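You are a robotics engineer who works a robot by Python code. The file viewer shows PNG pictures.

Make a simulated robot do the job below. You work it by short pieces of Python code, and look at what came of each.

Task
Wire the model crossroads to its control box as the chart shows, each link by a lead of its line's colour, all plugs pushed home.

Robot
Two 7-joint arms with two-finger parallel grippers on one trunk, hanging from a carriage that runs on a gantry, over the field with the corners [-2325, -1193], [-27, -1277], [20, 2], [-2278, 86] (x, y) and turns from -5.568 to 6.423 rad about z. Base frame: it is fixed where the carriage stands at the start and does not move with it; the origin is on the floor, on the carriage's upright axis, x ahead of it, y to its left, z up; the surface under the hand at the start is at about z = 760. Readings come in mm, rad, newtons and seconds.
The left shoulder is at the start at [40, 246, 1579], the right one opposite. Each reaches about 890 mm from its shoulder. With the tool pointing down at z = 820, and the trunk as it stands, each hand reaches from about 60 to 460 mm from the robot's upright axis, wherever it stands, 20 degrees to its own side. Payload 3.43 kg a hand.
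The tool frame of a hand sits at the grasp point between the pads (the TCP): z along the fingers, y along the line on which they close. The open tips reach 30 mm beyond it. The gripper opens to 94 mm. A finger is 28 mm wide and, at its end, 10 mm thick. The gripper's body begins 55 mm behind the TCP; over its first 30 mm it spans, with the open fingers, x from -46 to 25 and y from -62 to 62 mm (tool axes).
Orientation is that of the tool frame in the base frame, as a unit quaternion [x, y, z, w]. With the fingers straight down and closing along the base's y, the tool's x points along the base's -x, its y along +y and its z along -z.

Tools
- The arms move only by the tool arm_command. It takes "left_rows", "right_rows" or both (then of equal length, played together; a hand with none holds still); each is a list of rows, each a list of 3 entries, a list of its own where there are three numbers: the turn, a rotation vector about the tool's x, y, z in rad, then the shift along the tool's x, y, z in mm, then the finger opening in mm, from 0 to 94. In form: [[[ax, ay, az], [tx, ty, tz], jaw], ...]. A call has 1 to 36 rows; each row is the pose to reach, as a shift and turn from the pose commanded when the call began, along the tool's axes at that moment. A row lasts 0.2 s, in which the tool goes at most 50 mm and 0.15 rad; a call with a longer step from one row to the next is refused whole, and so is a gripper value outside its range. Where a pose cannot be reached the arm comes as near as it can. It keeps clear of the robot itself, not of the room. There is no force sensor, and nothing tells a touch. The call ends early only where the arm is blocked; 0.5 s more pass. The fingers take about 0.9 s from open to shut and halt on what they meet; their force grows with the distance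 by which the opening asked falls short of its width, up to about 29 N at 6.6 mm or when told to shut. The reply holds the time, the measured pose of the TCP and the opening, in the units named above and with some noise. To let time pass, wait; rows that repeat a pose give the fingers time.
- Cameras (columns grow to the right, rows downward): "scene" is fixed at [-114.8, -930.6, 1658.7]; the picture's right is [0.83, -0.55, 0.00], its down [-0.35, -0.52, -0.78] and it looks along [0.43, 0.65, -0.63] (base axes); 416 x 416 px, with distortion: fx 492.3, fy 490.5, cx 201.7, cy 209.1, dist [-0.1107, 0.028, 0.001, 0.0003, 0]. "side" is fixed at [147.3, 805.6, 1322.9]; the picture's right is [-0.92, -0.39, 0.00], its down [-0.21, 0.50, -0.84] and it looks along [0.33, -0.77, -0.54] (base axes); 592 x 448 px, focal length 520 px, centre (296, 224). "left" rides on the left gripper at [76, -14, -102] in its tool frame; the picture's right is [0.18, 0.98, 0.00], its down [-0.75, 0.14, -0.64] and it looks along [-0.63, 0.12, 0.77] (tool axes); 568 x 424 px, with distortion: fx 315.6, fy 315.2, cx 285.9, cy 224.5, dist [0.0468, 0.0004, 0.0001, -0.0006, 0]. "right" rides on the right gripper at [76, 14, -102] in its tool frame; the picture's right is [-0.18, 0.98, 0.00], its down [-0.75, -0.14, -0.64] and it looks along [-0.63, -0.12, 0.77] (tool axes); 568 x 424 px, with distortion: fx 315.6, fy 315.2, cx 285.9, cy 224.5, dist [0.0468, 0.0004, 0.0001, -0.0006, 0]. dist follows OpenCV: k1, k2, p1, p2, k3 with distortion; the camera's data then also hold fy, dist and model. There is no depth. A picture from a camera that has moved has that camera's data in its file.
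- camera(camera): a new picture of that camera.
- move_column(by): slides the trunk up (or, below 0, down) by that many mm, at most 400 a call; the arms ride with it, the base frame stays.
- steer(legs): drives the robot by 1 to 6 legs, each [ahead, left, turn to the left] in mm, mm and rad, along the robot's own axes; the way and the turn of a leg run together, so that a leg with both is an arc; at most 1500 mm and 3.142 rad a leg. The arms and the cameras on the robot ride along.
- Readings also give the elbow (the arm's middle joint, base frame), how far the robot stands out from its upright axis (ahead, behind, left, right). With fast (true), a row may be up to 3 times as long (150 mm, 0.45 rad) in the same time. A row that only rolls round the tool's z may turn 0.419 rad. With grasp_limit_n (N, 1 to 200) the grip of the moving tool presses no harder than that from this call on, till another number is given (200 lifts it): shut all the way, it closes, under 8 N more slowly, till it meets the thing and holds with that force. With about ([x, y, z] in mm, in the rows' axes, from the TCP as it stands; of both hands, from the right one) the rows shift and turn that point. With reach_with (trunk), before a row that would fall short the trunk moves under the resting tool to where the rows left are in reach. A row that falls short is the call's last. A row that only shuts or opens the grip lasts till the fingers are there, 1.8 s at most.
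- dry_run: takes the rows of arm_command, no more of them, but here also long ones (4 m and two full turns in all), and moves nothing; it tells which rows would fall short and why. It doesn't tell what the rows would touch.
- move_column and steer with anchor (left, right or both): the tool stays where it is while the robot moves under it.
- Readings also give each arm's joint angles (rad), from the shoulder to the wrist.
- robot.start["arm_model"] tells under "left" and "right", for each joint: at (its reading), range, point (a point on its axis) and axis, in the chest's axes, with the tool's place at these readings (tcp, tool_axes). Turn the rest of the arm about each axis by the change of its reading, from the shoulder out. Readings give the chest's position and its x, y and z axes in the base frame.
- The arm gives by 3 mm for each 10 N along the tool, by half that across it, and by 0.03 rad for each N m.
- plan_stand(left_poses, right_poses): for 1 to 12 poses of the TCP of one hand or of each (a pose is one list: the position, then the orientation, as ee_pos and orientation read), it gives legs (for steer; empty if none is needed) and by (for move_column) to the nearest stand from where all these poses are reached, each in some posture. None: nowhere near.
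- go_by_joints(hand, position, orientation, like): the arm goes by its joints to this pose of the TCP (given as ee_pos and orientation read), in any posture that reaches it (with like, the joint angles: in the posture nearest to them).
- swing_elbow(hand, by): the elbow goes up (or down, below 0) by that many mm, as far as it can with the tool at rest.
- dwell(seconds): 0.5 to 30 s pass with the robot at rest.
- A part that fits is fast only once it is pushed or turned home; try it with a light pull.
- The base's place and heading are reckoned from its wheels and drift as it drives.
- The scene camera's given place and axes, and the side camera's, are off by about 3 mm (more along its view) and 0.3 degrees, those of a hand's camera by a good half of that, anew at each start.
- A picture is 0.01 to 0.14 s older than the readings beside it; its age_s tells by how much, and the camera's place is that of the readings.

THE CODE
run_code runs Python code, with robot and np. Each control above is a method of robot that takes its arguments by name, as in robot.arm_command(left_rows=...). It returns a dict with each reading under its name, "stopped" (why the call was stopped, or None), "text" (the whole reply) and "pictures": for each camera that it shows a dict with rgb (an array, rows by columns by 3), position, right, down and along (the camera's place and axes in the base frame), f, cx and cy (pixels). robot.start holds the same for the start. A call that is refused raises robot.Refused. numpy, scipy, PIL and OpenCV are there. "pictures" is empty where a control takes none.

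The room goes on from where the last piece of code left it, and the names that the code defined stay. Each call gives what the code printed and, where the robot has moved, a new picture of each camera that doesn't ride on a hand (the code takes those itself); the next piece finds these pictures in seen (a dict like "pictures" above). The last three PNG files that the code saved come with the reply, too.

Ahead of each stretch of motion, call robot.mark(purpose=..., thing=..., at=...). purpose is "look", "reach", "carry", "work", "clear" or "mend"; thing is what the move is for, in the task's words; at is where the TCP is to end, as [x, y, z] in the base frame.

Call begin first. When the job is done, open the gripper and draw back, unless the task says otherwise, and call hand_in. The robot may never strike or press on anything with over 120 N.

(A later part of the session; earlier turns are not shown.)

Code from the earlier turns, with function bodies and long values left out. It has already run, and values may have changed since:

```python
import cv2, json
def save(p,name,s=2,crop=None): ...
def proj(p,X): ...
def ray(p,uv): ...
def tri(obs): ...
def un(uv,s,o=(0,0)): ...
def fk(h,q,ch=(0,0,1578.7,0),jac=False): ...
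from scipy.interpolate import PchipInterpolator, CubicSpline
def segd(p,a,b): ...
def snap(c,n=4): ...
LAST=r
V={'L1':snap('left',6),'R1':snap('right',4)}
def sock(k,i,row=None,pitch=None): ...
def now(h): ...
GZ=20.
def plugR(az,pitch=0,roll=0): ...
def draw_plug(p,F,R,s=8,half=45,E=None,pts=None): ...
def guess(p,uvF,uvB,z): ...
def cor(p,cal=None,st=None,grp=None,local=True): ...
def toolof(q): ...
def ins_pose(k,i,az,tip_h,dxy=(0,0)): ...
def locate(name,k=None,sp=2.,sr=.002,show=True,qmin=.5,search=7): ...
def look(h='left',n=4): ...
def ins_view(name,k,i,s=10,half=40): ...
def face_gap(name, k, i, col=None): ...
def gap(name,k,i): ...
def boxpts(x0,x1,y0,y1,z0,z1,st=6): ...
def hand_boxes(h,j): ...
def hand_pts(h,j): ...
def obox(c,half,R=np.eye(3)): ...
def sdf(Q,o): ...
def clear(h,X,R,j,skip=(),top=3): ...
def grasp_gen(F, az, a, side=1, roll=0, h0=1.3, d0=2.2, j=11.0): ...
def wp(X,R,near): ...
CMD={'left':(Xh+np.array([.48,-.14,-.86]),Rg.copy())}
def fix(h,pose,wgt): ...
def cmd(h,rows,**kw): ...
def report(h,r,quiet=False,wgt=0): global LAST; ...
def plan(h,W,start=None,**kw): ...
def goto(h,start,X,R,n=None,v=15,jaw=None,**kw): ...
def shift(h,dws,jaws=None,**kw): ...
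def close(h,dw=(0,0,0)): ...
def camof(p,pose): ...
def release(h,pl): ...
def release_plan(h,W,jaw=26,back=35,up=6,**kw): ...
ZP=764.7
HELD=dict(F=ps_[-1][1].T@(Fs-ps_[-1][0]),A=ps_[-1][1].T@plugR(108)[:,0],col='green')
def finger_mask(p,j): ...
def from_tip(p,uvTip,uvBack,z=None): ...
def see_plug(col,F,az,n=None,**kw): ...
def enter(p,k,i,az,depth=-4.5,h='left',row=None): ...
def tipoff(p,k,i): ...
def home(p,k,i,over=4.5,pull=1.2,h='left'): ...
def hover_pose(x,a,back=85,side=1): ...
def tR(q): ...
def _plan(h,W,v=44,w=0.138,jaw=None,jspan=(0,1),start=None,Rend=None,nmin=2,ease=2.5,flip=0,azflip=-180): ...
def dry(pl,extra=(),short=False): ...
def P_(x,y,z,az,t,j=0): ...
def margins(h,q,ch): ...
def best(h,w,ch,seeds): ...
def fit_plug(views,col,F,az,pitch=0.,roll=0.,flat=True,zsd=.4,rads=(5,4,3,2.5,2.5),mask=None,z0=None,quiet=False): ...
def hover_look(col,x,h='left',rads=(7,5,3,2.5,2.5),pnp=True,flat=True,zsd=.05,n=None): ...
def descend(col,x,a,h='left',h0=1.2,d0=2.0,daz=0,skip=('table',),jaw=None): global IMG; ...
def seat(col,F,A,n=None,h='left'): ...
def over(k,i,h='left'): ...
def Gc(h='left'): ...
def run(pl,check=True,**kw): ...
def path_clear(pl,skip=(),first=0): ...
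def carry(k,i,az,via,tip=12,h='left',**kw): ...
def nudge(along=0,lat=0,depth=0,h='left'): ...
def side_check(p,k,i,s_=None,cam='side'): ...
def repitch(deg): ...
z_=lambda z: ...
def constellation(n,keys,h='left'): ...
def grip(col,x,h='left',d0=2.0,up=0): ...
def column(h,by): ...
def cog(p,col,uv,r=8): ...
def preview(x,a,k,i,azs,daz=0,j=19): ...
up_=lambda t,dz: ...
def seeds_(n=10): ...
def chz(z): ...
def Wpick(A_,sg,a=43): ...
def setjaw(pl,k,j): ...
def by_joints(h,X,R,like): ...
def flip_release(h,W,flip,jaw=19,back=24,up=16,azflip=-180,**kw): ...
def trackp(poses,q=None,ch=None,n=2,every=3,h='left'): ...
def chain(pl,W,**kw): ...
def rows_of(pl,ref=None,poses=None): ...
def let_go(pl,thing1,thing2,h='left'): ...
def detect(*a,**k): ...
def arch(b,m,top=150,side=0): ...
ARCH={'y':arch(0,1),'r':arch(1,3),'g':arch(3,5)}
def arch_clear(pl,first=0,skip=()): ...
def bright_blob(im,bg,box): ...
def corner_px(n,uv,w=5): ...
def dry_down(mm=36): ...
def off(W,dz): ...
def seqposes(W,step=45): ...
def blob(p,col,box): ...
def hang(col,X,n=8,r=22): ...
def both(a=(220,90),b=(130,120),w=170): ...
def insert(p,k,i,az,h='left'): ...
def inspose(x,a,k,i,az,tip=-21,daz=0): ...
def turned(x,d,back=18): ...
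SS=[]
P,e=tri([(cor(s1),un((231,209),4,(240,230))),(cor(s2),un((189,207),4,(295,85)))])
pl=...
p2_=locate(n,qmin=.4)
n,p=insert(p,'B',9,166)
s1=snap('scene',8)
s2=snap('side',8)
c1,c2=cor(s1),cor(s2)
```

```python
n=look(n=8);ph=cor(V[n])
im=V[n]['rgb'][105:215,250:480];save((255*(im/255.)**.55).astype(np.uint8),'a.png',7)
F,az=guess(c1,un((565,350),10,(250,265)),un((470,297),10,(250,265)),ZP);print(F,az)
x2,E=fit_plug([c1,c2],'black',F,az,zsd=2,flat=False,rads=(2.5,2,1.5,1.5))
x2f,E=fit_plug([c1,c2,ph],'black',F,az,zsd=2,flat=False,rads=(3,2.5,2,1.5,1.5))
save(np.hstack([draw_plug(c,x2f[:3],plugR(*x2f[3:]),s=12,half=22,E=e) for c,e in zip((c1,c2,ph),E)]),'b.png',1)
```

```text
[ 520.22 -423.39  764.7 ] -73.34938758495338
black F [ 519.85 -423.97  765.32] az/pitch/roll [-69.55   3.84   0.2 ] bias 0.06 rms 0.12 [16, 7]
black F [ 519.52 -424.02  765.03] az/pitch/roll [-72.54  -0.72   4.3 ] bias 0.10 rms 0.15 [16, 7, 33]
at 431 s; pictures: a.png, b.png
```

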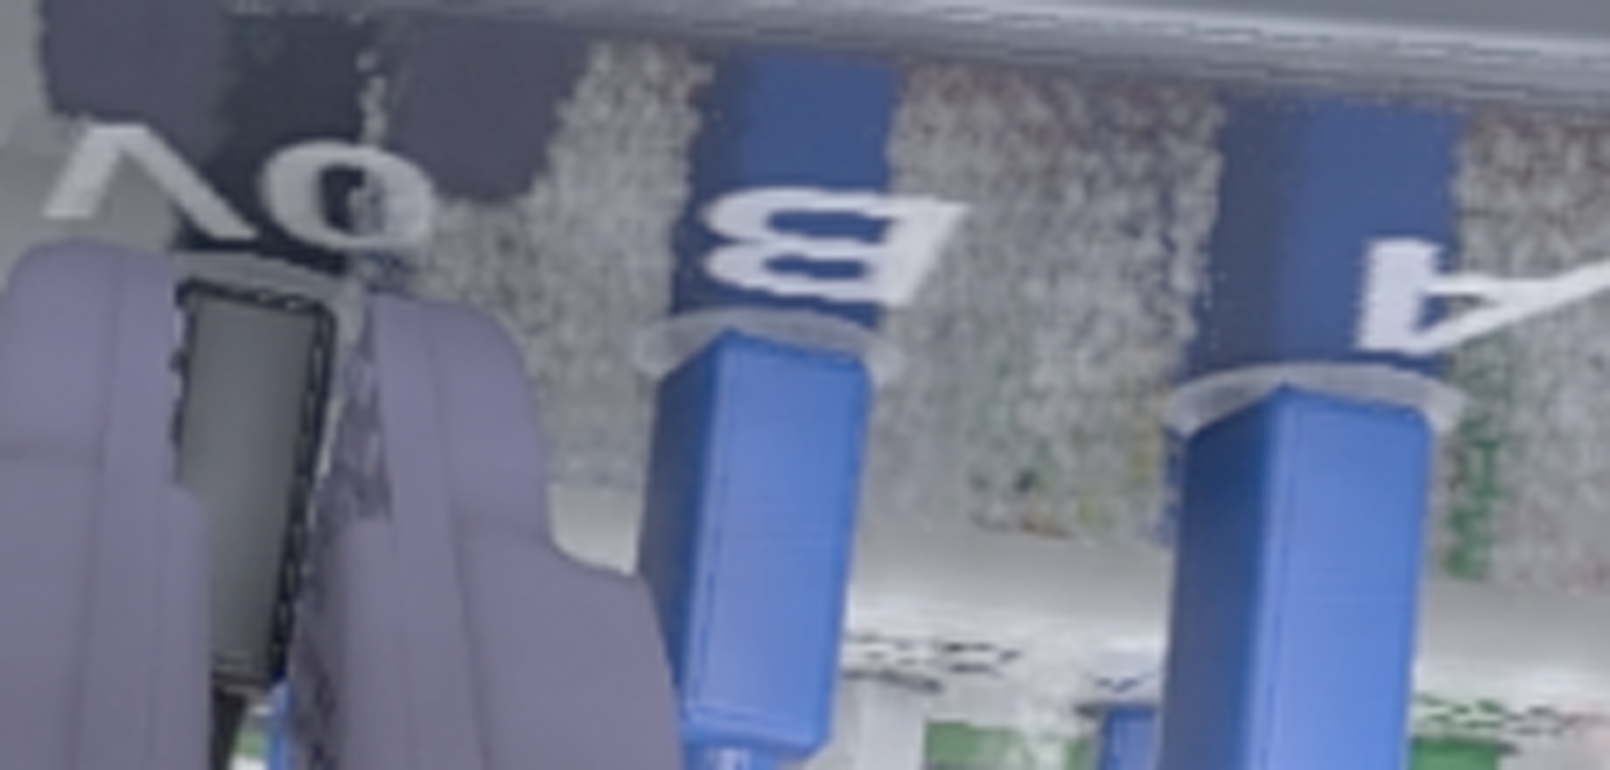

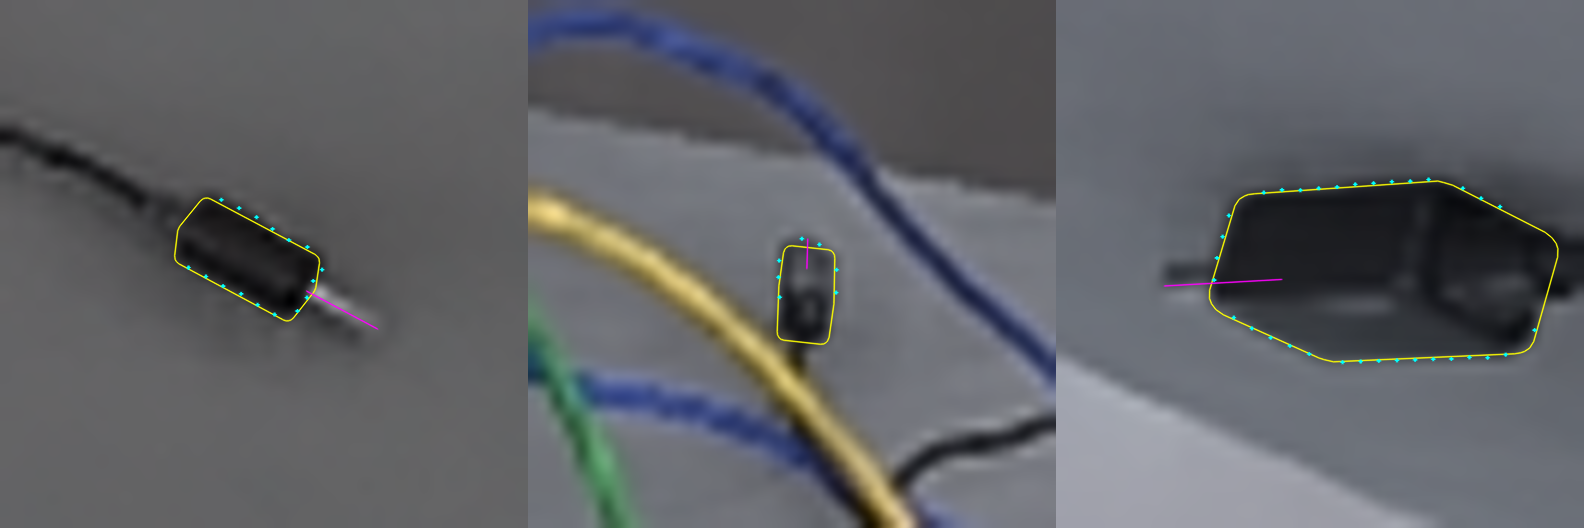

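```python
x2=np.r_[519.6,-424,ZP,-72,0,0];zc0=LAST['chest position'][2];aa=50
Xh,Rh=hover_pose(x2,44,back=60);wh=wp(Xh,Rh,-72);Xg,Rg=grasp_gen(x2[:3],x2[3],aa);print(np.round(wh),clear('left',Xg,Rg,22,skip=('table',)))
out=preview(x2,aa,'M',8,(-12,-6,0,6))
W2=[wp(Xg,Rg,-72),(512,-402,828,-68,44),(530,-335,925,-50,26),(540,-235,1035,-28,6),(535,-140,1045,-10,-12),(540,-134,975,-4,-30),(542,-134,910,-4,-39),wp(*out[-6][:2],-6)]
for D in (170,200,230):
    W=[(322,-160,905,-18,43,175),(365,-230,975,-34,42,125),(440,-320,1015,-58,43,55),(wh[0],wh[1],wh[2]+D,*wh[3:])]
    pl=flip_release('left',W,-1,Rend=Rh);setjaw(pl,10,23);dry(pl)
    p2=chain(pl,off(W2,D));print(D,trackp(p2['poses'],n=1,every=0));dry(p2)
path_clear(pl,skip=('B9','box'));arch_clear(pl)
```

```text
[ 501. -366.  832.  -72.   44.] [(48.6, 'M9c'), (54.2, 'M9'), (56.7, 'model')]
 insert az -12 [(8.5, 'M9c'), (9.7, 'M9'), (10.9, 'M7')]
 insert az -6 [(10.7, 'M9'), (11.0, 'M9c'), (11.1, 'M7')]
 insert az 0 [(11.4, 'M7'), (11.4, 'M9'), (11.7, 'M7c')]
 insert az 6 [(9.2, 'M7c'), (10.5, 'M7'), (11.1, 'M9')]
33 rows: every row is in reach
170 (np.float64(0.0), array([ 1.15,  0.73, -2.13,  0.91, -1.01,  0.84, -0.5 ]))
55 rows: every row is in reach
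33 rows: every row is in reach
200 (np.float64(0.0), array([ 1.23,  0.8 , -2.14,  1.05, -1.04,  0.8 , -0.46]))
55 rows: every row is in reach
33 rows: every row is in reach
230 (np.float64(0.0), array([ 1.3 ,  0.87, -2.12,  1.16, -1.09,  0.76, -0.45]))
55 rows: every row is in reach
clearance [(9.2, 'B8', 0), (12.7, 'B8c', 0), (40.5, 'B7', 0), (66.9, 'B7c', 2)]
arches {'y': (264, 0), 'r': (223, 0), 'g': (157, 0), 'w': (95, 0), 'y2': (71, 0), 'b': (46, 0)}
at 431 s; pictures: scene, side
```

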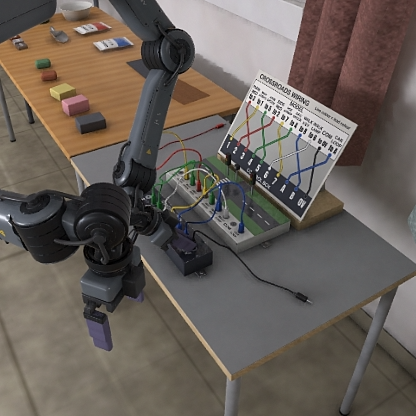

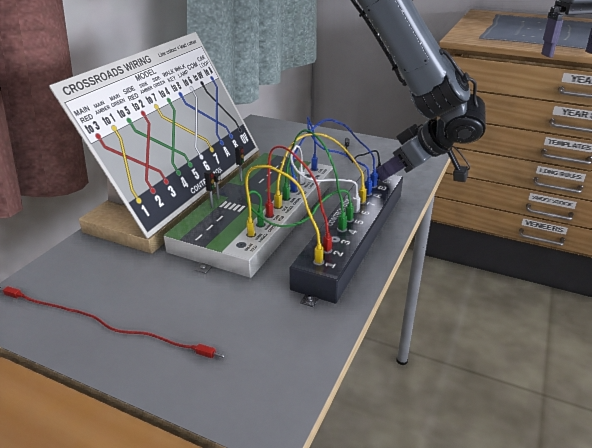

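```python
D=200
W=[(322,-160,905,-18,43,175),(365,-230,975,-34,42,125),(440,-320,1020,-58,43,55),(wh[0],wh[1],wh[2]+D,*wh[3:])]
pl=flip_release('left',W,-1,Rend=Rh);setjaw(pl,10,23)
p2=chain(pl,off(W2,D));w_,q_=trackp(p2['poses'],n=1,every=4)
w_,qg=trackp(chain(pl,off(W2[:1],D))['poses'],n=1,every=0)
pts=fk('left',qg,chz(zc0-D))[2];print(np.round(pts))
for k,A in ARCH.items():print(k,[round(min(segd(a,pts[i],pts[i+1]) for a in A)) for i in (3,4,5)])
arch_clear(dict(h='left',poses=[(Xh,Rh,23),(Xg,Rg,23)]))
```

```text
0 0.50/2 e0 [ 0.53  0.39 -2.07  1.3   0.18 -1.41  2.5 ] cam 1.51 [ 409.   -1. 1264.]
4 0.39/2 e0 [ 0.73  0.49 -2.17  1.73  0.06 -1.6   2.3 ] cam 1.38 [ 461.  -17. 1307.]
8 0.48/5 e0 [ 0.84  0.54 -2.08  1.81 -0.45 -1.52  2.14] cam 1.36 [ 485.  -27. 1336.]
12 0.38/2 e0 [ 1.03  0.53 -2.19  1.84 -0.51 -1.39  1.72] cam 1.24 [ 504.  -56. 1377.]
16 0.14/2 e0 [ 1.27  0.46 -2.42  1.86 -0.4  -1.23  1.29] cam 1.08 [ 512.  -99. 1434.]
20 0.03/2 e0 [ 1.37  0.5  -2.54  1.85 -0.06 -1.08  0.5 ] cam 0.81 [ 526.  -93. 1465.]
24 0.04/2 e0 [ 1.39  0.59 -2.52  1.8   0.1  -0.91 -0.22] cam 0.83 [ 541.  -68. 1473.]
28 0.05/2 e0 [ 1.42  0.64 -2.52  1.73  0.15 -0.72 -0.81] cam 1.07 [ 548.  -56. 1481.]
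32 0.00/2 e0 [ 1.45  0.63 -2.57  1.66  0.19 -0.6  -1.15] cam 1.22 [ 548.  -60. 1491.]
36 0.31/2 e0 [ 1.29  0.66 -2.26  1.54  0.03 -0.59 -1.22] cam 1.24 [ 543.  -46. 1451.]
40 0.42/4 e0 [ 1.44  0.88 -1.83  1.84 -1.05 -0.52 -0.53] cam 1.16 [ 570.    7. 1511.]
44 0.10/4 e0 [ 1.8   1.07 -1.94  1.96 -1.37  0.01 -0.12] cam 1.46 [ 576.   71. 1581.]
48 0.20/4 e0 [ 1.89  1.19 -2.21  1.79 -1.27  0.44 -0.14] cam 1.61 [ 573.  117. 1579.]
52 0.40/4 e0 [ 1.32  0.87 -2.15  1.15 -1.07  0.79 -0.43] cam 1.64 [ 565.   17. 1474.]
54 0.41/4 e0 [ 1.22  0.81 -2.11  1.05 -1.06  0.79 -0.48] cam 1.64 [ 556.    2. 1447.]
[[ 178.   24. 1350.]
 [ 238.   65. 1350.]
 [ 328.   34. 1313.]
 [ 522.  -51. 1204.]
 [ 484. -198.  963.]
 [ 464. -254.  912.]
 [ 477. -294.  877.]]
y [292, 326, 380]
r [240, 260, 311]
g [178, 190, 240]
w [117, 121, 170]
y2 [154, 175, 219]
b [56, 56, 100]
arches {'y': (276, 0), 'r': (213, 0), 'g': (145, 0), 'w': (80, 1), 'y2': (124, 0), 'b': (12, 1)}
at 431 s; pictures: none, as the robot has not moved
```

```python
for aa,daz in((50,0),(47,0),(47,6),(48,8),(45,0)):
    xa=turned(x2,daz);Xg,Rg=grasp_gen(xa[:3],xa[3],aa);print(aa,daz,end=' ');arch_clear(dict(h='left',poses=[(Xg,Rg,23)]),skip=('y','r','g','y2'))
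    X,R,w=inspose(x2,aa,'M',8,-3);print('   ',clear('left',X,R,19,top=7))
A=ARCH['b'];im1=cv2.resize(s1['rgb'][170:270,150:280],None,fx=7,fy=7,interpolation=cv2.INTER_CUBIC);im2=cv2.resize(s2['rgb'][100:200,280:400],None,fx=7,fy=7,interpolation=cv2.INTER_CUBIC)
for im,c,o in((im1,c1,(150,170)),(im2,c2,(280,100))):
    for u in proj(c,A[::3]):cv2.circle(im,tuple(int(v) for v in (u-o+.5)*7),2,(255,128,0),-1)
save(np.hstack([im1,im2]),'a.png',1)
```

```text
50 0 arches {'w': (80, 0), 'b': (12, 0)}
    [(-2.2, 'model'), (11.1, 'M9'), (11.2, 'M7'), (12.1, 'M9c'), (12.8, 'M7c'), (13.9, 'chart'), (21.7, 'post3')]
47 0 arches {'w': (88, 0), 'b': (17, 0)}
    [(-2.2, 'model'), (8.3, 'chart'), (11.1, 'M9'), (11.2, 'M7'), (12.9, 'M9c'), (13.6, 'M7c'), (20.9, 'post3')]
47 6 arches {'w': (97, 0), 'b': (31, 0)}
    [(-2.2, 'model'), (8.3, 'chart'), (11.1, 'M9'), (11.2, 'M7'), (12.9, 'M9c'), (13.6, 'M7c'), (20.9, 'post3')]
48 8 arches {'w': (99, 0), 'b': (38, 0)}
    [(-2.2, 'model'), (10.1, 'chart'), (11.1, 'M9'), (11.2, 'M7'), (12.6, 'M9c'), (13.3, 'M7c'), (21.1, 'post3')]
45 0 arches {'w': (94, 0), 'b': (25, 0)}
    [(-2.2, 'model'), (4.7, 'chart'), (11.1, 'M9'), (11.2, 'M7'), (13.4, 'M9c'), (14.1, 'M7c'), (20.8, 'post3')]
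at 431 s; pictures: a.png
```

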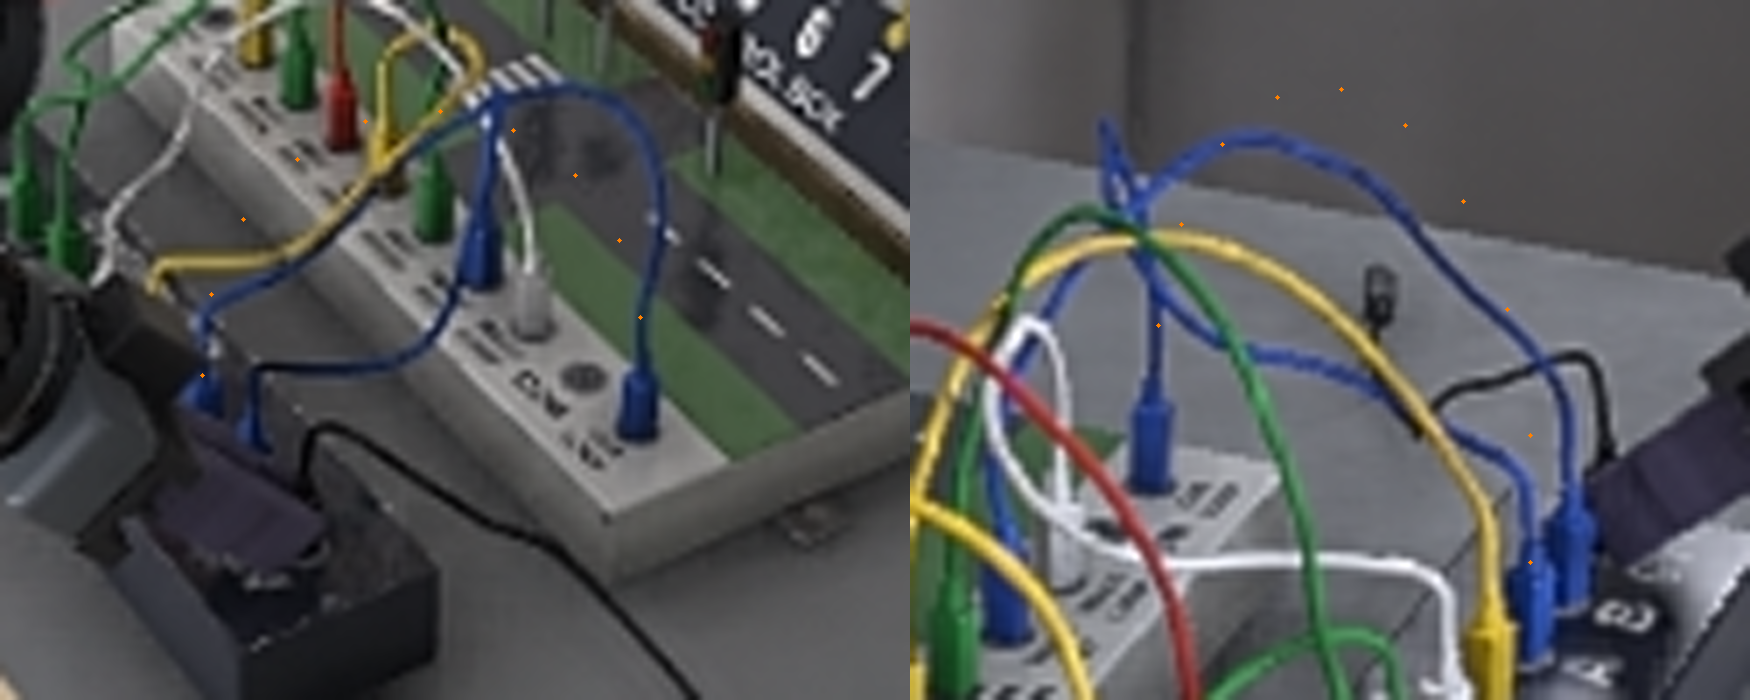

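```python
def dens(P,n=60):
    P=np.array(P,float);s=np.r_[0,np.cumsum(np.linalg.norm(np.diff(P,axis=0),axis=1))];return PchipInterpolator(s,P)(np.linspace(0,s[-1],n))
def curve3(ca,Pa,cb,Pb,n=80):
    A=dens(Pa,n);B=dens(Pb,n);da=ray(ca,A);db=ray(cb,B);w=ca['position']-cb['position']
    N=np.cross(da[:,None],db[None]);C=np.abs(N@w)/np.linalg.norm(N,axis=2)
    T=np.full((n+1,n+1),1e9);T[0,0]=0
    for i in range(n):
        for j in range(n):T[i+1,j+1]=C[i,j]+min(T[i,j],T[i,j+1]+.3,T[i+1,j]+.3)
    i=j=n;path=[]
    while i>0 and j>0:
        path.append((i-1,j-1));k=np.argmin([T[i-1,j-1],T[i-1,j]+.3,T[i,j-1]+.3]);i,j=[(i-1,j-1),(i-1,j),(i,j-1)][k]
    path=path[::-1];X=np.array([tri([(ca,A[i]),(cb,B[j])])[0] for i,j in path]);return X,np.array([C[i,j] for i,j in path])
Pa=un([(640,372),(648,300),(660,220),(655,165),(632,118),(590,93),(545,90),(490,108),(430,138),(370,190),(310,250),(250,285),(208,312),(203,375)],7,(150,170))
Pb=un(np.array([(1153,385),(1155,300),(1145,230),(1130,175),(1106,122),(1108,185),(1140,240),(1180,300),(1240,345),(1330,370),(1400,400),(1470,445),(1520,490),(1530,560)])-[910,0],7,(280,100))
X,e=curve3(c1,Pa,c2,Pb);print(np.c_[X,e][::5].round(0));ARCH['b']=X
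Pa=un([(483,225),(490,160),(497,105),(490,170),(470,260),(450,315),(400,360),(330,372),(260,372),(250,420)],7,(150,170))
Pb=un(np.array([(1005,520),(1010,400),(1045,310),(1100,235),(1170,170),(1250,135),(1340,165),(1420,235),(1500,320),(1560,400),(1570,500)])-[910,0],7,(280,100))
X,e=curve3(c1,Pa,c2,Pb);print(np.c_[X,e][::5].round(0));ARCH['b2']=X
save(V[n],'a.png',2)
```

```text
[[ 514. -171.  832.    4.]
 [ 514. -170.  849.    1.]
 [ 515. -170.  869.    1.]
 [ 519. -168.  889.    1.]
 [ 523. -162.  909.    1.]
 [ 524. -151.  924.    1.]
 [ 518. -134.  932.    0.]
 [ 510. -114.  927.    1.]
 [ 498. -100.  917.    1.]
 [ 483.  -90.  908.    0.]
 [ 470.  -85.  899.    2.]
 [ 454.  -86.  892.    1.]
 [ 439.  -90.  889.    2.]
 [ 424.  -94.  884.    2.]
 [ 407.  -95.  878.    1.]
 [ 392.  -92.  873.    1.]
 [ 376.  -88.  865.    0.]
 [ 372.  -90.  849.    1.]]
[[ 518.  -65.  832.    7.]
 [ 519.  -62.  845.    0.]
 [ 519.  -64.  865.    0.]
 [ 518.  -68.  882.    1.]
 [ 513.  -77.  897.    2.]
 [ 505.  -88.  909.    5.]
 [ 497. -100.  920.    6.]
 [ 487. -112.  930.    4.]
 [ 476. -125.  937.    0.]
 [ 463. -140.  932.    1.]
 [ 454. -150.  925.    0.]
 [ 446. -157.  917.    1.]
 [ 439. -163.  908.    1.]
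 [ 431. -167.  899.    2.]
 [ 420. -169.  889.    0.]
 [ 410. -166.  882.    2.]
 [ 400. -159.  878.    2.]
 [ 389. -151.  874.    1.]
 [ 379. -139.  871.    1.]
 [ 373. -128.  866.    1.]
 [ 370. -126.  847.    1.]]
at 431 s; pictures: a.png
```

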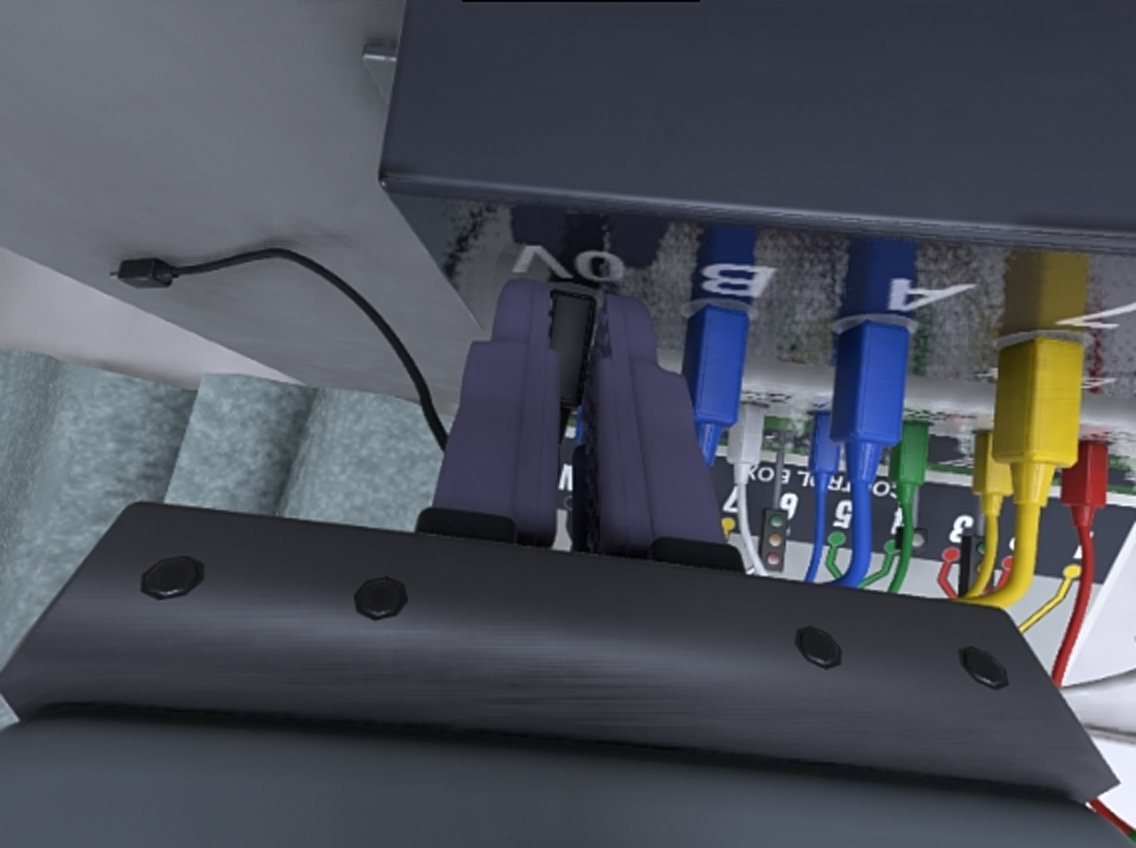

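```python
for aa,daz in((50,0),(50,5),(52,0),(48,0)):
    xa=turned(x2,daz);Xg,Rg=grasp_gen(xa[:3],xa[3],aa);print(aa,daz,end=' ');arch_clear(dict(h='left',poses=[(Xh,Rh,23),(Xg,Rg,23)]),skip=('y','r','g','y2'))
pts=fk('left',qg,chz(zc0-D))[2]
for k in('b','b2'):print(k,[round(min(segd(a,pts[i],pts[i+1]) for a in ARCH[k])) for i in (3,4,5)])
aa=50;Xg,Rg=grasp_gen(x2[:3],x2[3],aa);Xi,Ri,wi=inspose(x2,aa,'M',8,-3);print(np.round(wi))
W2=[wp(Xg,Rg,-72),(514,-402,828,-68,44),(534,-340,925,-50,26),(552,-240,1025,-28,5),(556,-150,1035,-10,-12),(558,-136,965,-4,-30),(554,-135,895,-3,-39),(533,-134,862,-3,-40),wi]
p2=chain(pl,off(W2,D));dry(p2)
p3=dict(h='left',poses=[(X-[0,0,D],R,11) for X,R,j in p2['poses'][len(pl['poses'])+6:]]);path_clear(p3,skip=('model',));arch_clear(p3)
arch_clear(pl)
```

```text
50 0 arches {'w': (80, 1), 'b': (28, 1), 'b2': (21, 1)}
50 5 arches {'w': (81, 0), 'b': (44, 0), 'b2': (20, 1)}
52 0 arches {'w': (76, 1), 'b': (26, 1), 'b2': (16, 1)}
48 0 arches {'w': (81, 0), 'b': (31, 1), 'b2': (27, 1)}
b [72, 72, 105]
b2 [67, 67, 94]
[ 529. -134.  813.   -3.  -40.]
55 rows: every row is in reach
clearance [(13.7, 'M9', 15), (13.9, 'chart', 15), (14.3, 'M7', 15), (16.1, 'M9c', 14)]
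arches {'y': (210, 15), 'r': (143, 15), 'g': (79, 15), 'w': (21, 14), 'y2': (104, 15), 'b': (15, 11), 'b2': (43, 15)}
arches {'y': (264, 0), 'r': (223, 0), 'g': (157, 0), 'w': (95, 0), 'y2': (71, 0), 'b': (47, 0), 'b2': (17, 0)}
at 431 s; pictures: scene, side
```

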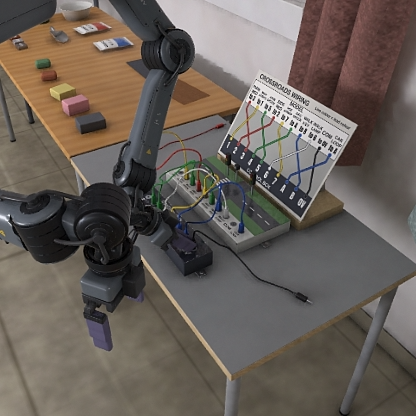

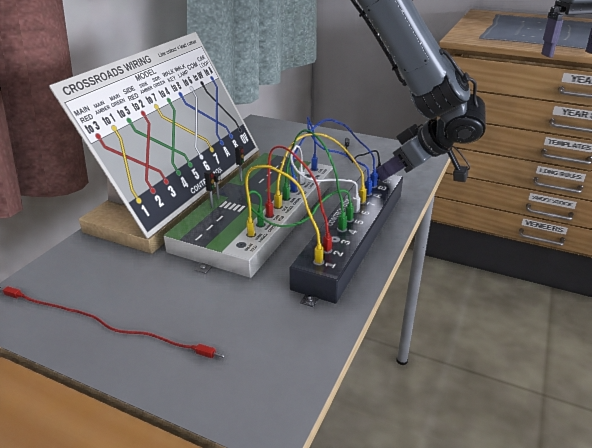

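```python
r=let_go(pl,'black plug in socket 0V','black lead, second plug');print(r['left_elbow'])
robot.mark(purpose='reach',thing='black lead, second plug',at=[float(a) for a in Xh])
column('left',-D)
n,x=hover_look('black',x2)
```

```text
33 rows: every row is in reach
t=439.5 G [ 501. -365. 1031.] az -72.0 tilt 44.2 jaw 22.7 q [ 1.4   0.7  -2.46  1.68  0.16 -0.6  -1.24] chest 1548.6 read-cmd [ 0.2  0.9 -1.4] [-0.2 -0.2  0. ]
[553.8, -37.6, 1478.0]
chest moved -197.7
t=442.5 G [ 501. -366.  831.] az -71.9 tilt 44.2 jaw 22.7 q [ 1.39  0.7  -2.46  1.67  0.16 -0.6  -1.25] chest 1350.9 read-cmd [ 0.3  0.4 -0.9] [-0.2 -0.   0. ]
black F [ 520.89 -424.89  764.7 ] az/pitch/roll [-71.09  -0.    -0.  ] bias -0.05 rms 0.17 [56]
at 442 s; pictures: scene, side, a.png
```

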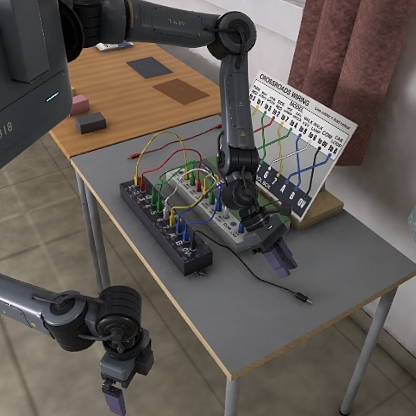

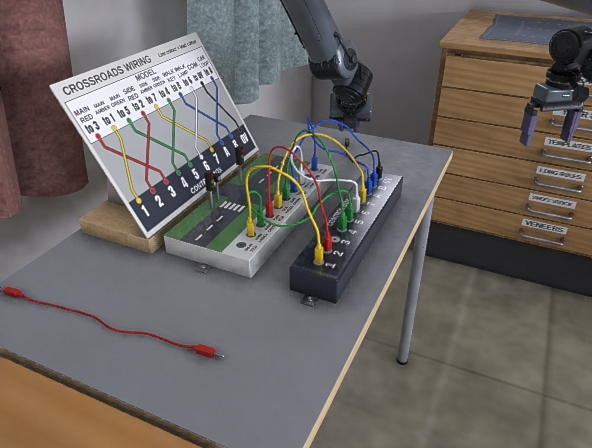

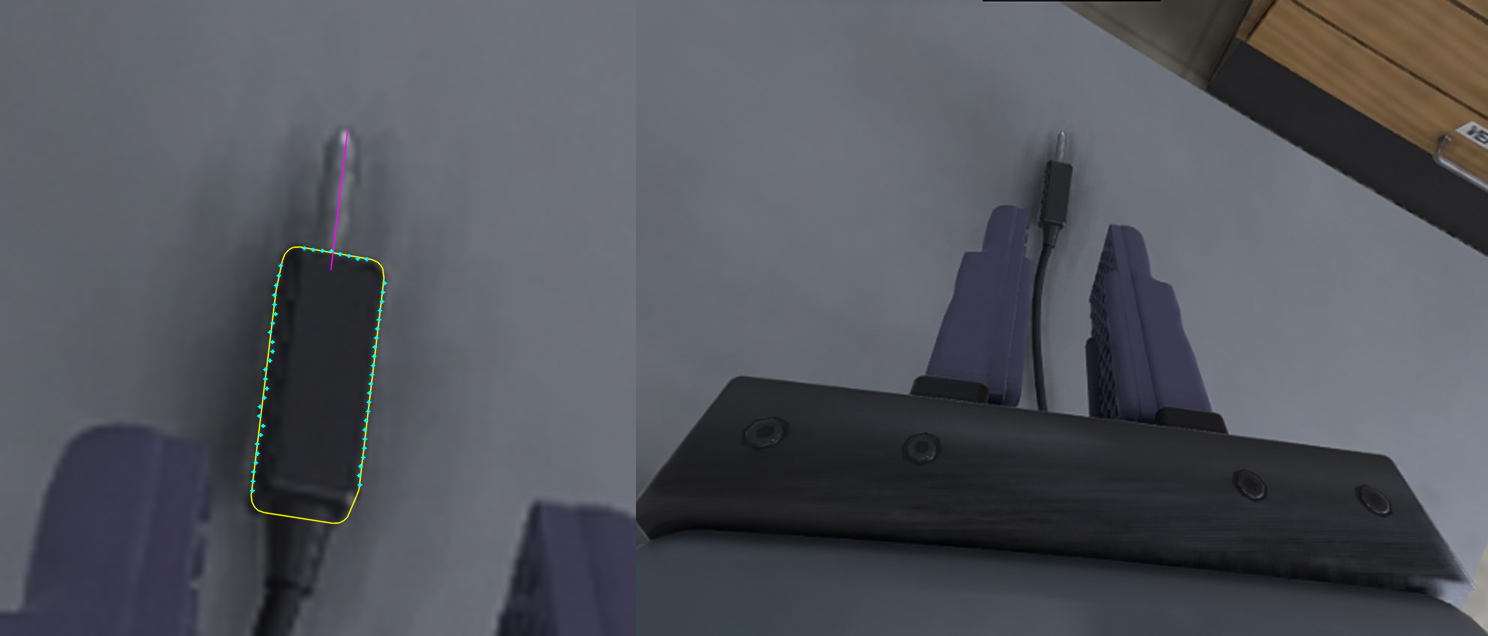

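```python
robot.mark(purpose='reach',thing='black lead, second plug',at=[float(a) for a in grasp_gen(x[:3],x[3],50)[0]])
x3=descend('black',x,50,h0=1.3,d0=2.2)
```

```text
clearance [(49.8, 'M9c', 5), (55.2, 'M9', 5), (57.3, 'model', 5)]
6 rows: every row is in reach
t=444.3 G [ 515. -408.  777.] az -71.2 tilt 49.9 jaw 22.7 q [ 1.06  0.63 -2.17  1.34  0.27 -0.49 -1.44] chest 1351.1 read-cmd [ 0.1 -1.  -0.8] [ 0.2 -0.2 -0.1]
black F [ 520.98 -425.25  764.7 ] az/pitch/roll [-71.09  -0.    -0.  ] bias -0.07 rms 0.20 [75]
in tool F [ 2.57  0.02 42.87] A [ 0.64 -0.    0.77]
at 444 s; pictures: scene, side, a.png
```

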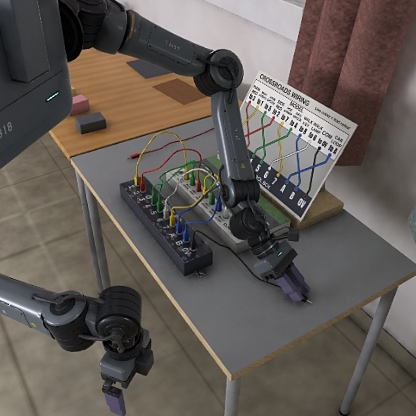

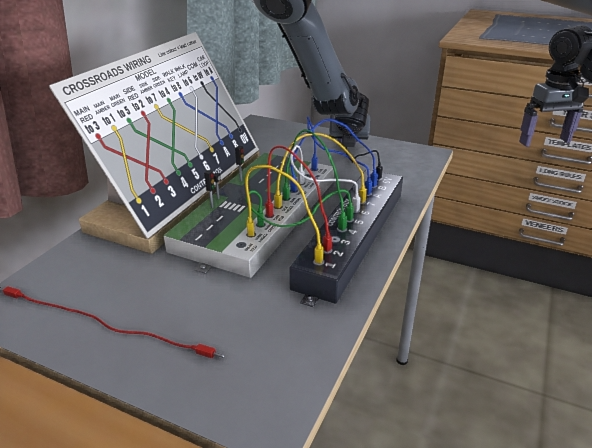

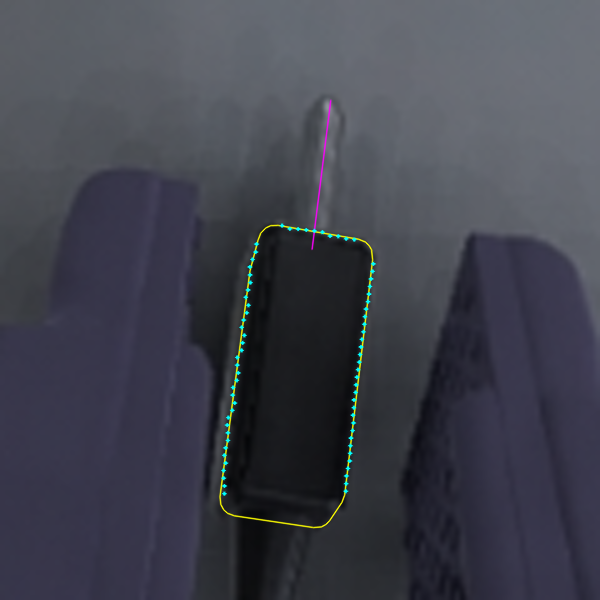

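```python
n=grip('black',x3,d0=2.5)
W=[(515,-402,828,-68,44),(534,-340,925,-50,26),(550,-240,1025,-28,5),(554,-150,1035,-10,-12),(558,-136,965,-4,-30),(553,-135,897,-3,-39)]
pl=plan('left',W,v=36)
for X,R,j in pl['poses'][::2]:
    Fw=X+R@HELD['F'];Aw=R@HELD['A'];e=Fw-38*Aw;b=sock('B',9)+[0,0,38];d=b-e;L=np.linalg.norm(d);ang=np.arccos(-Aw@d/L);ang2=np.arccos(-d[2]/L)
    print((X+GZ*R[:,2]).round(),'tip',(Fw+16*Aw).round(),'need %.0f'%(L+15*(ang-np.sin(ang))+15*(ang2-np.sin(ang2))))
path_clear(pl,first=1);arch_clear(pl);dry(chain(pl,[(533,-134,862,-3,-40),ins_pose('M',8,-3,-21)[2]]))
```

```text
t=445.3 G [ 515. -406.  777.] az -71.2 tilt 50.1 jaw 11.0 q [ 1.06  0.63 -2.17  1.34  0.28 -0.49 -1.44] chest 1351.1 read-cmd [ 0.8  0.7 -0.1] [-0.2  0.2 -0.1]
seat [ 0.04 -0.09 -0.  ] {'F': array([ 2.59, -0.09, 42.89]), 'A': array([ 0.64, -0.  ,  0.77]), 'col': 'black'} tip corner behind face 2.5
[ 515. -407.  784.] tip [ 526. -440.  771.] need 290
[ 515. -400.  836.] tip [ 528. -431.  819.] need 270
[ 526. -367.  892.] tip [ 542. -392.  870.] need 246
[ 537. -325.  944.] tip [ 555. -344.  916.] need 237
[ 545. -282.  997.] tip [ 562. -295.  966.] need 250
[ 551. -230. 1027.] tip [ 564. -237.  992.] need 263
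[ 553. -169. 1034.] tip [ 561. -171.  998.] need 270
[ 556. -142. 1019.] tip [ 557. -142.  981.] need 270
[ 558. -136.  954.] tip [ 550. -135.  918.] need 236
[ 554. -135.  903.] tip [ 542. -134.  868.] need 209
clearance [(28.4, 'table', 1), (38.5, 'chart', 19), (59.4, 'M9c', 19), (60.0, 'M7c', 19)]
arches {'y': (234, 19), 'r': (173, 19), 'g': (103, 19), 'w': (41, 19), 'y2': (127, 19), 'b': (14, 17), 'b2': (26, 0)}
25 rows: every row is in reach
at 445 s; pictures: scene, side, a.png
```

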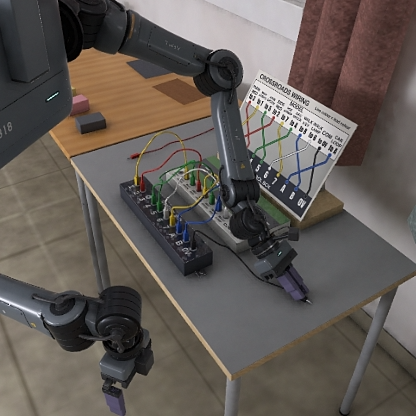

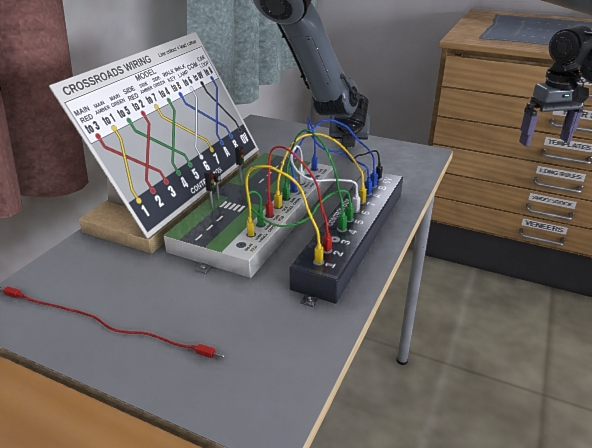

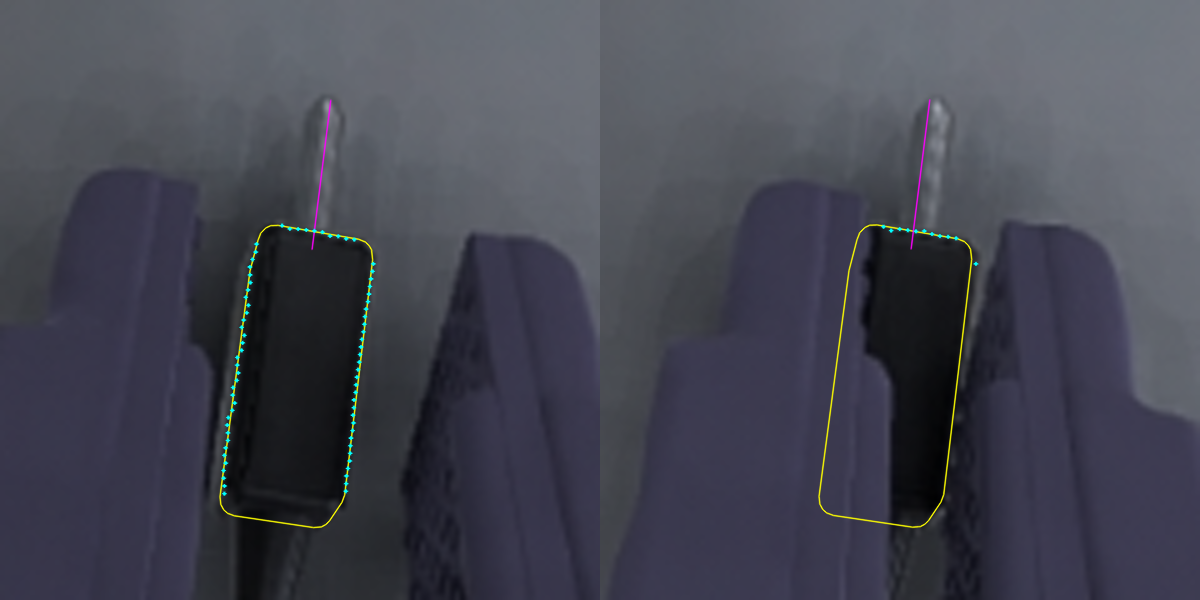

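```python
robot.mark(purpose='carry',thing='black lead to COM',at=[float(a) for a in ins_pose('M',8,-3,12)[0]])
run(pl)
n=look('left');p=locate(n,qmin=.6);print('pnp-cmd',toolof(p)[0]-CMD['left'][0])
save(V[n],'a.png',2);save(both((250,90),(140,150)),'b.png',1)
```

```text
20 rows: every row is in reach
t=449.8 G [ 551. -136.  896.] az -2.9 tilt -38.6 jaw 11.0 q [ 1.43  0.97 -2.12  1.26 -1.18  0.75 -0.42] chest 1351.3 read-cmd [-1.8 -0.7 -0.8] [ 0.  -0.4  0.1]
L165 M8 B2  corr [0.49 1.63 0.8 ] [0.08 0.04 0.05] rms 0.01
pnp-cmd [-1.23  0.97  0.02]
at 450 s; pictures: scene, side, a.png, b.png
```

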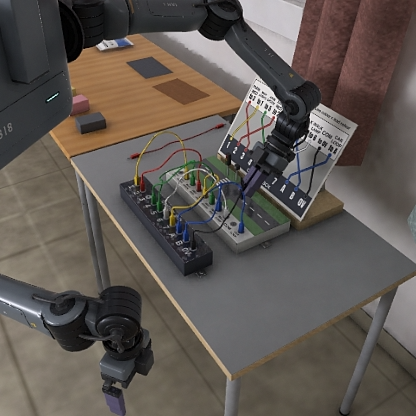

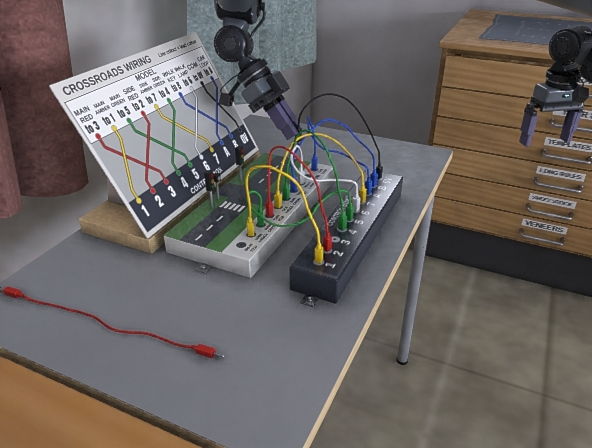

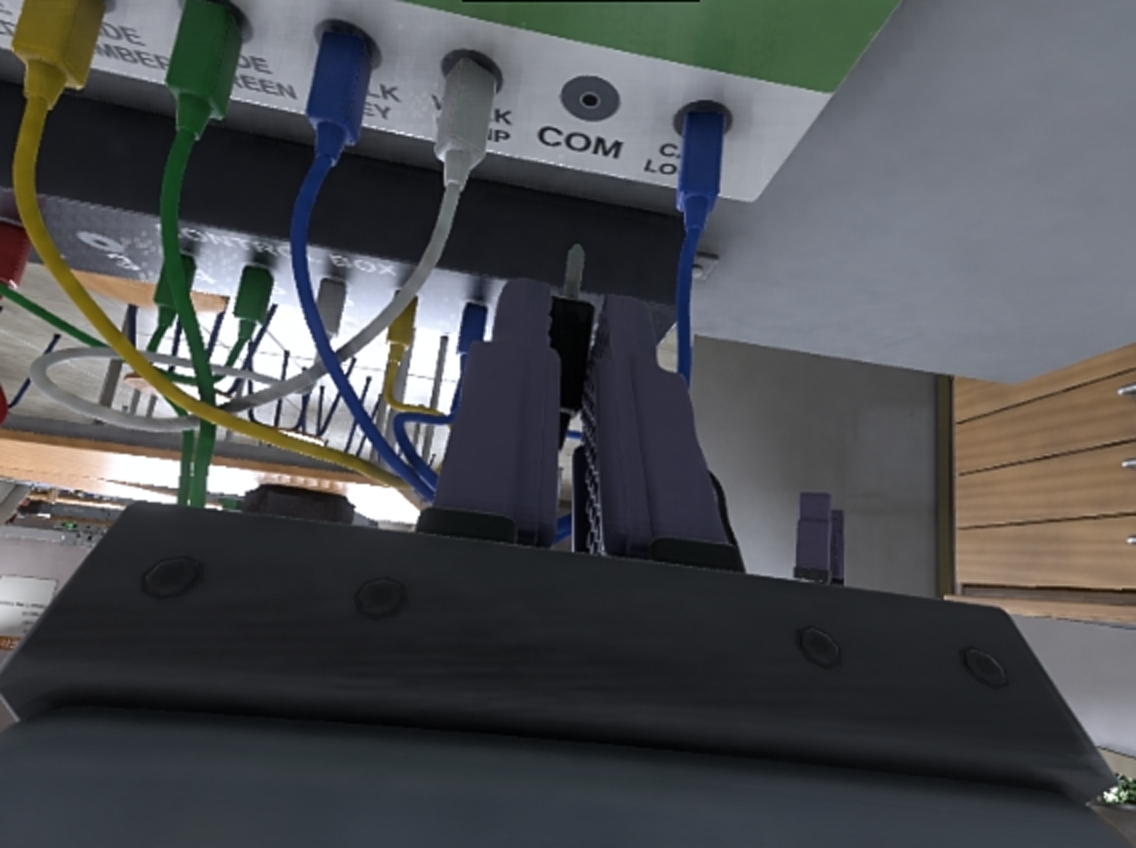

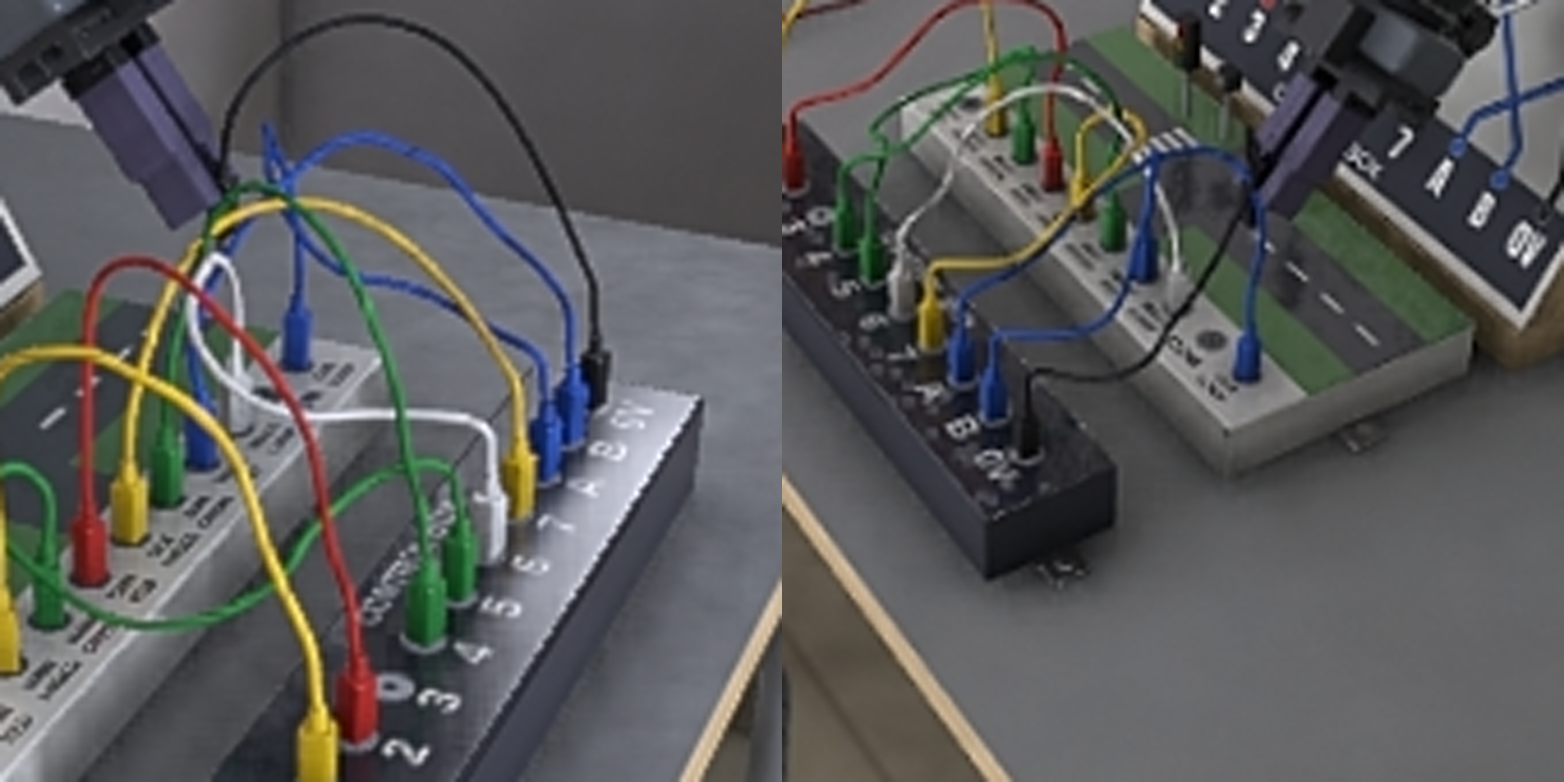

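```python
fix('left',toolof(p),.7);nudge(.2,.4,-.3)
n,p=carry('M',8,-2,[(536,-134,866,-2,-40)],v=24)
save(np.vstack([side_check(p,'M',8),side_check(p,'M',8,cam='scene')]),'b.png',.8);save(V[n],'c.png',1.6)
```

```text
at home [(11.0, 'M7'), (11.5, 'M9'), (12.2, 'M7c')]
clearance [(17.6, 'M7', 4), (17.9, 'M9', 4), (18.5, 'M7c', 4), (19.7, 'M9c', 3)]
5 rows: every row is in reach
t=451.1 G [ 528. -132.  846.] az -2.5 tilt -40.1 jaw 11.0 q [ 1.29  0.93 -2.08  1.21 -1.06  0.75 -0.39] chest 1351.3 read-cmd [-0.4  1.  -0.9] [-0.1  0.1 -0.5]
L166 M8  corr [-0.16  0.06  0.25] [ 0.  0. -0.] rms 0.00
pnp-cmd [-0.52  1.04 -0.56]
tip - socket [-0.62  1.22 11.42] lean deg [-0.09 -0.12]
mm per zoomed px 0.135
mm per zoomed px 0.167
at 451 s; pictures: scene, side, a.png, b.png, c.png
```

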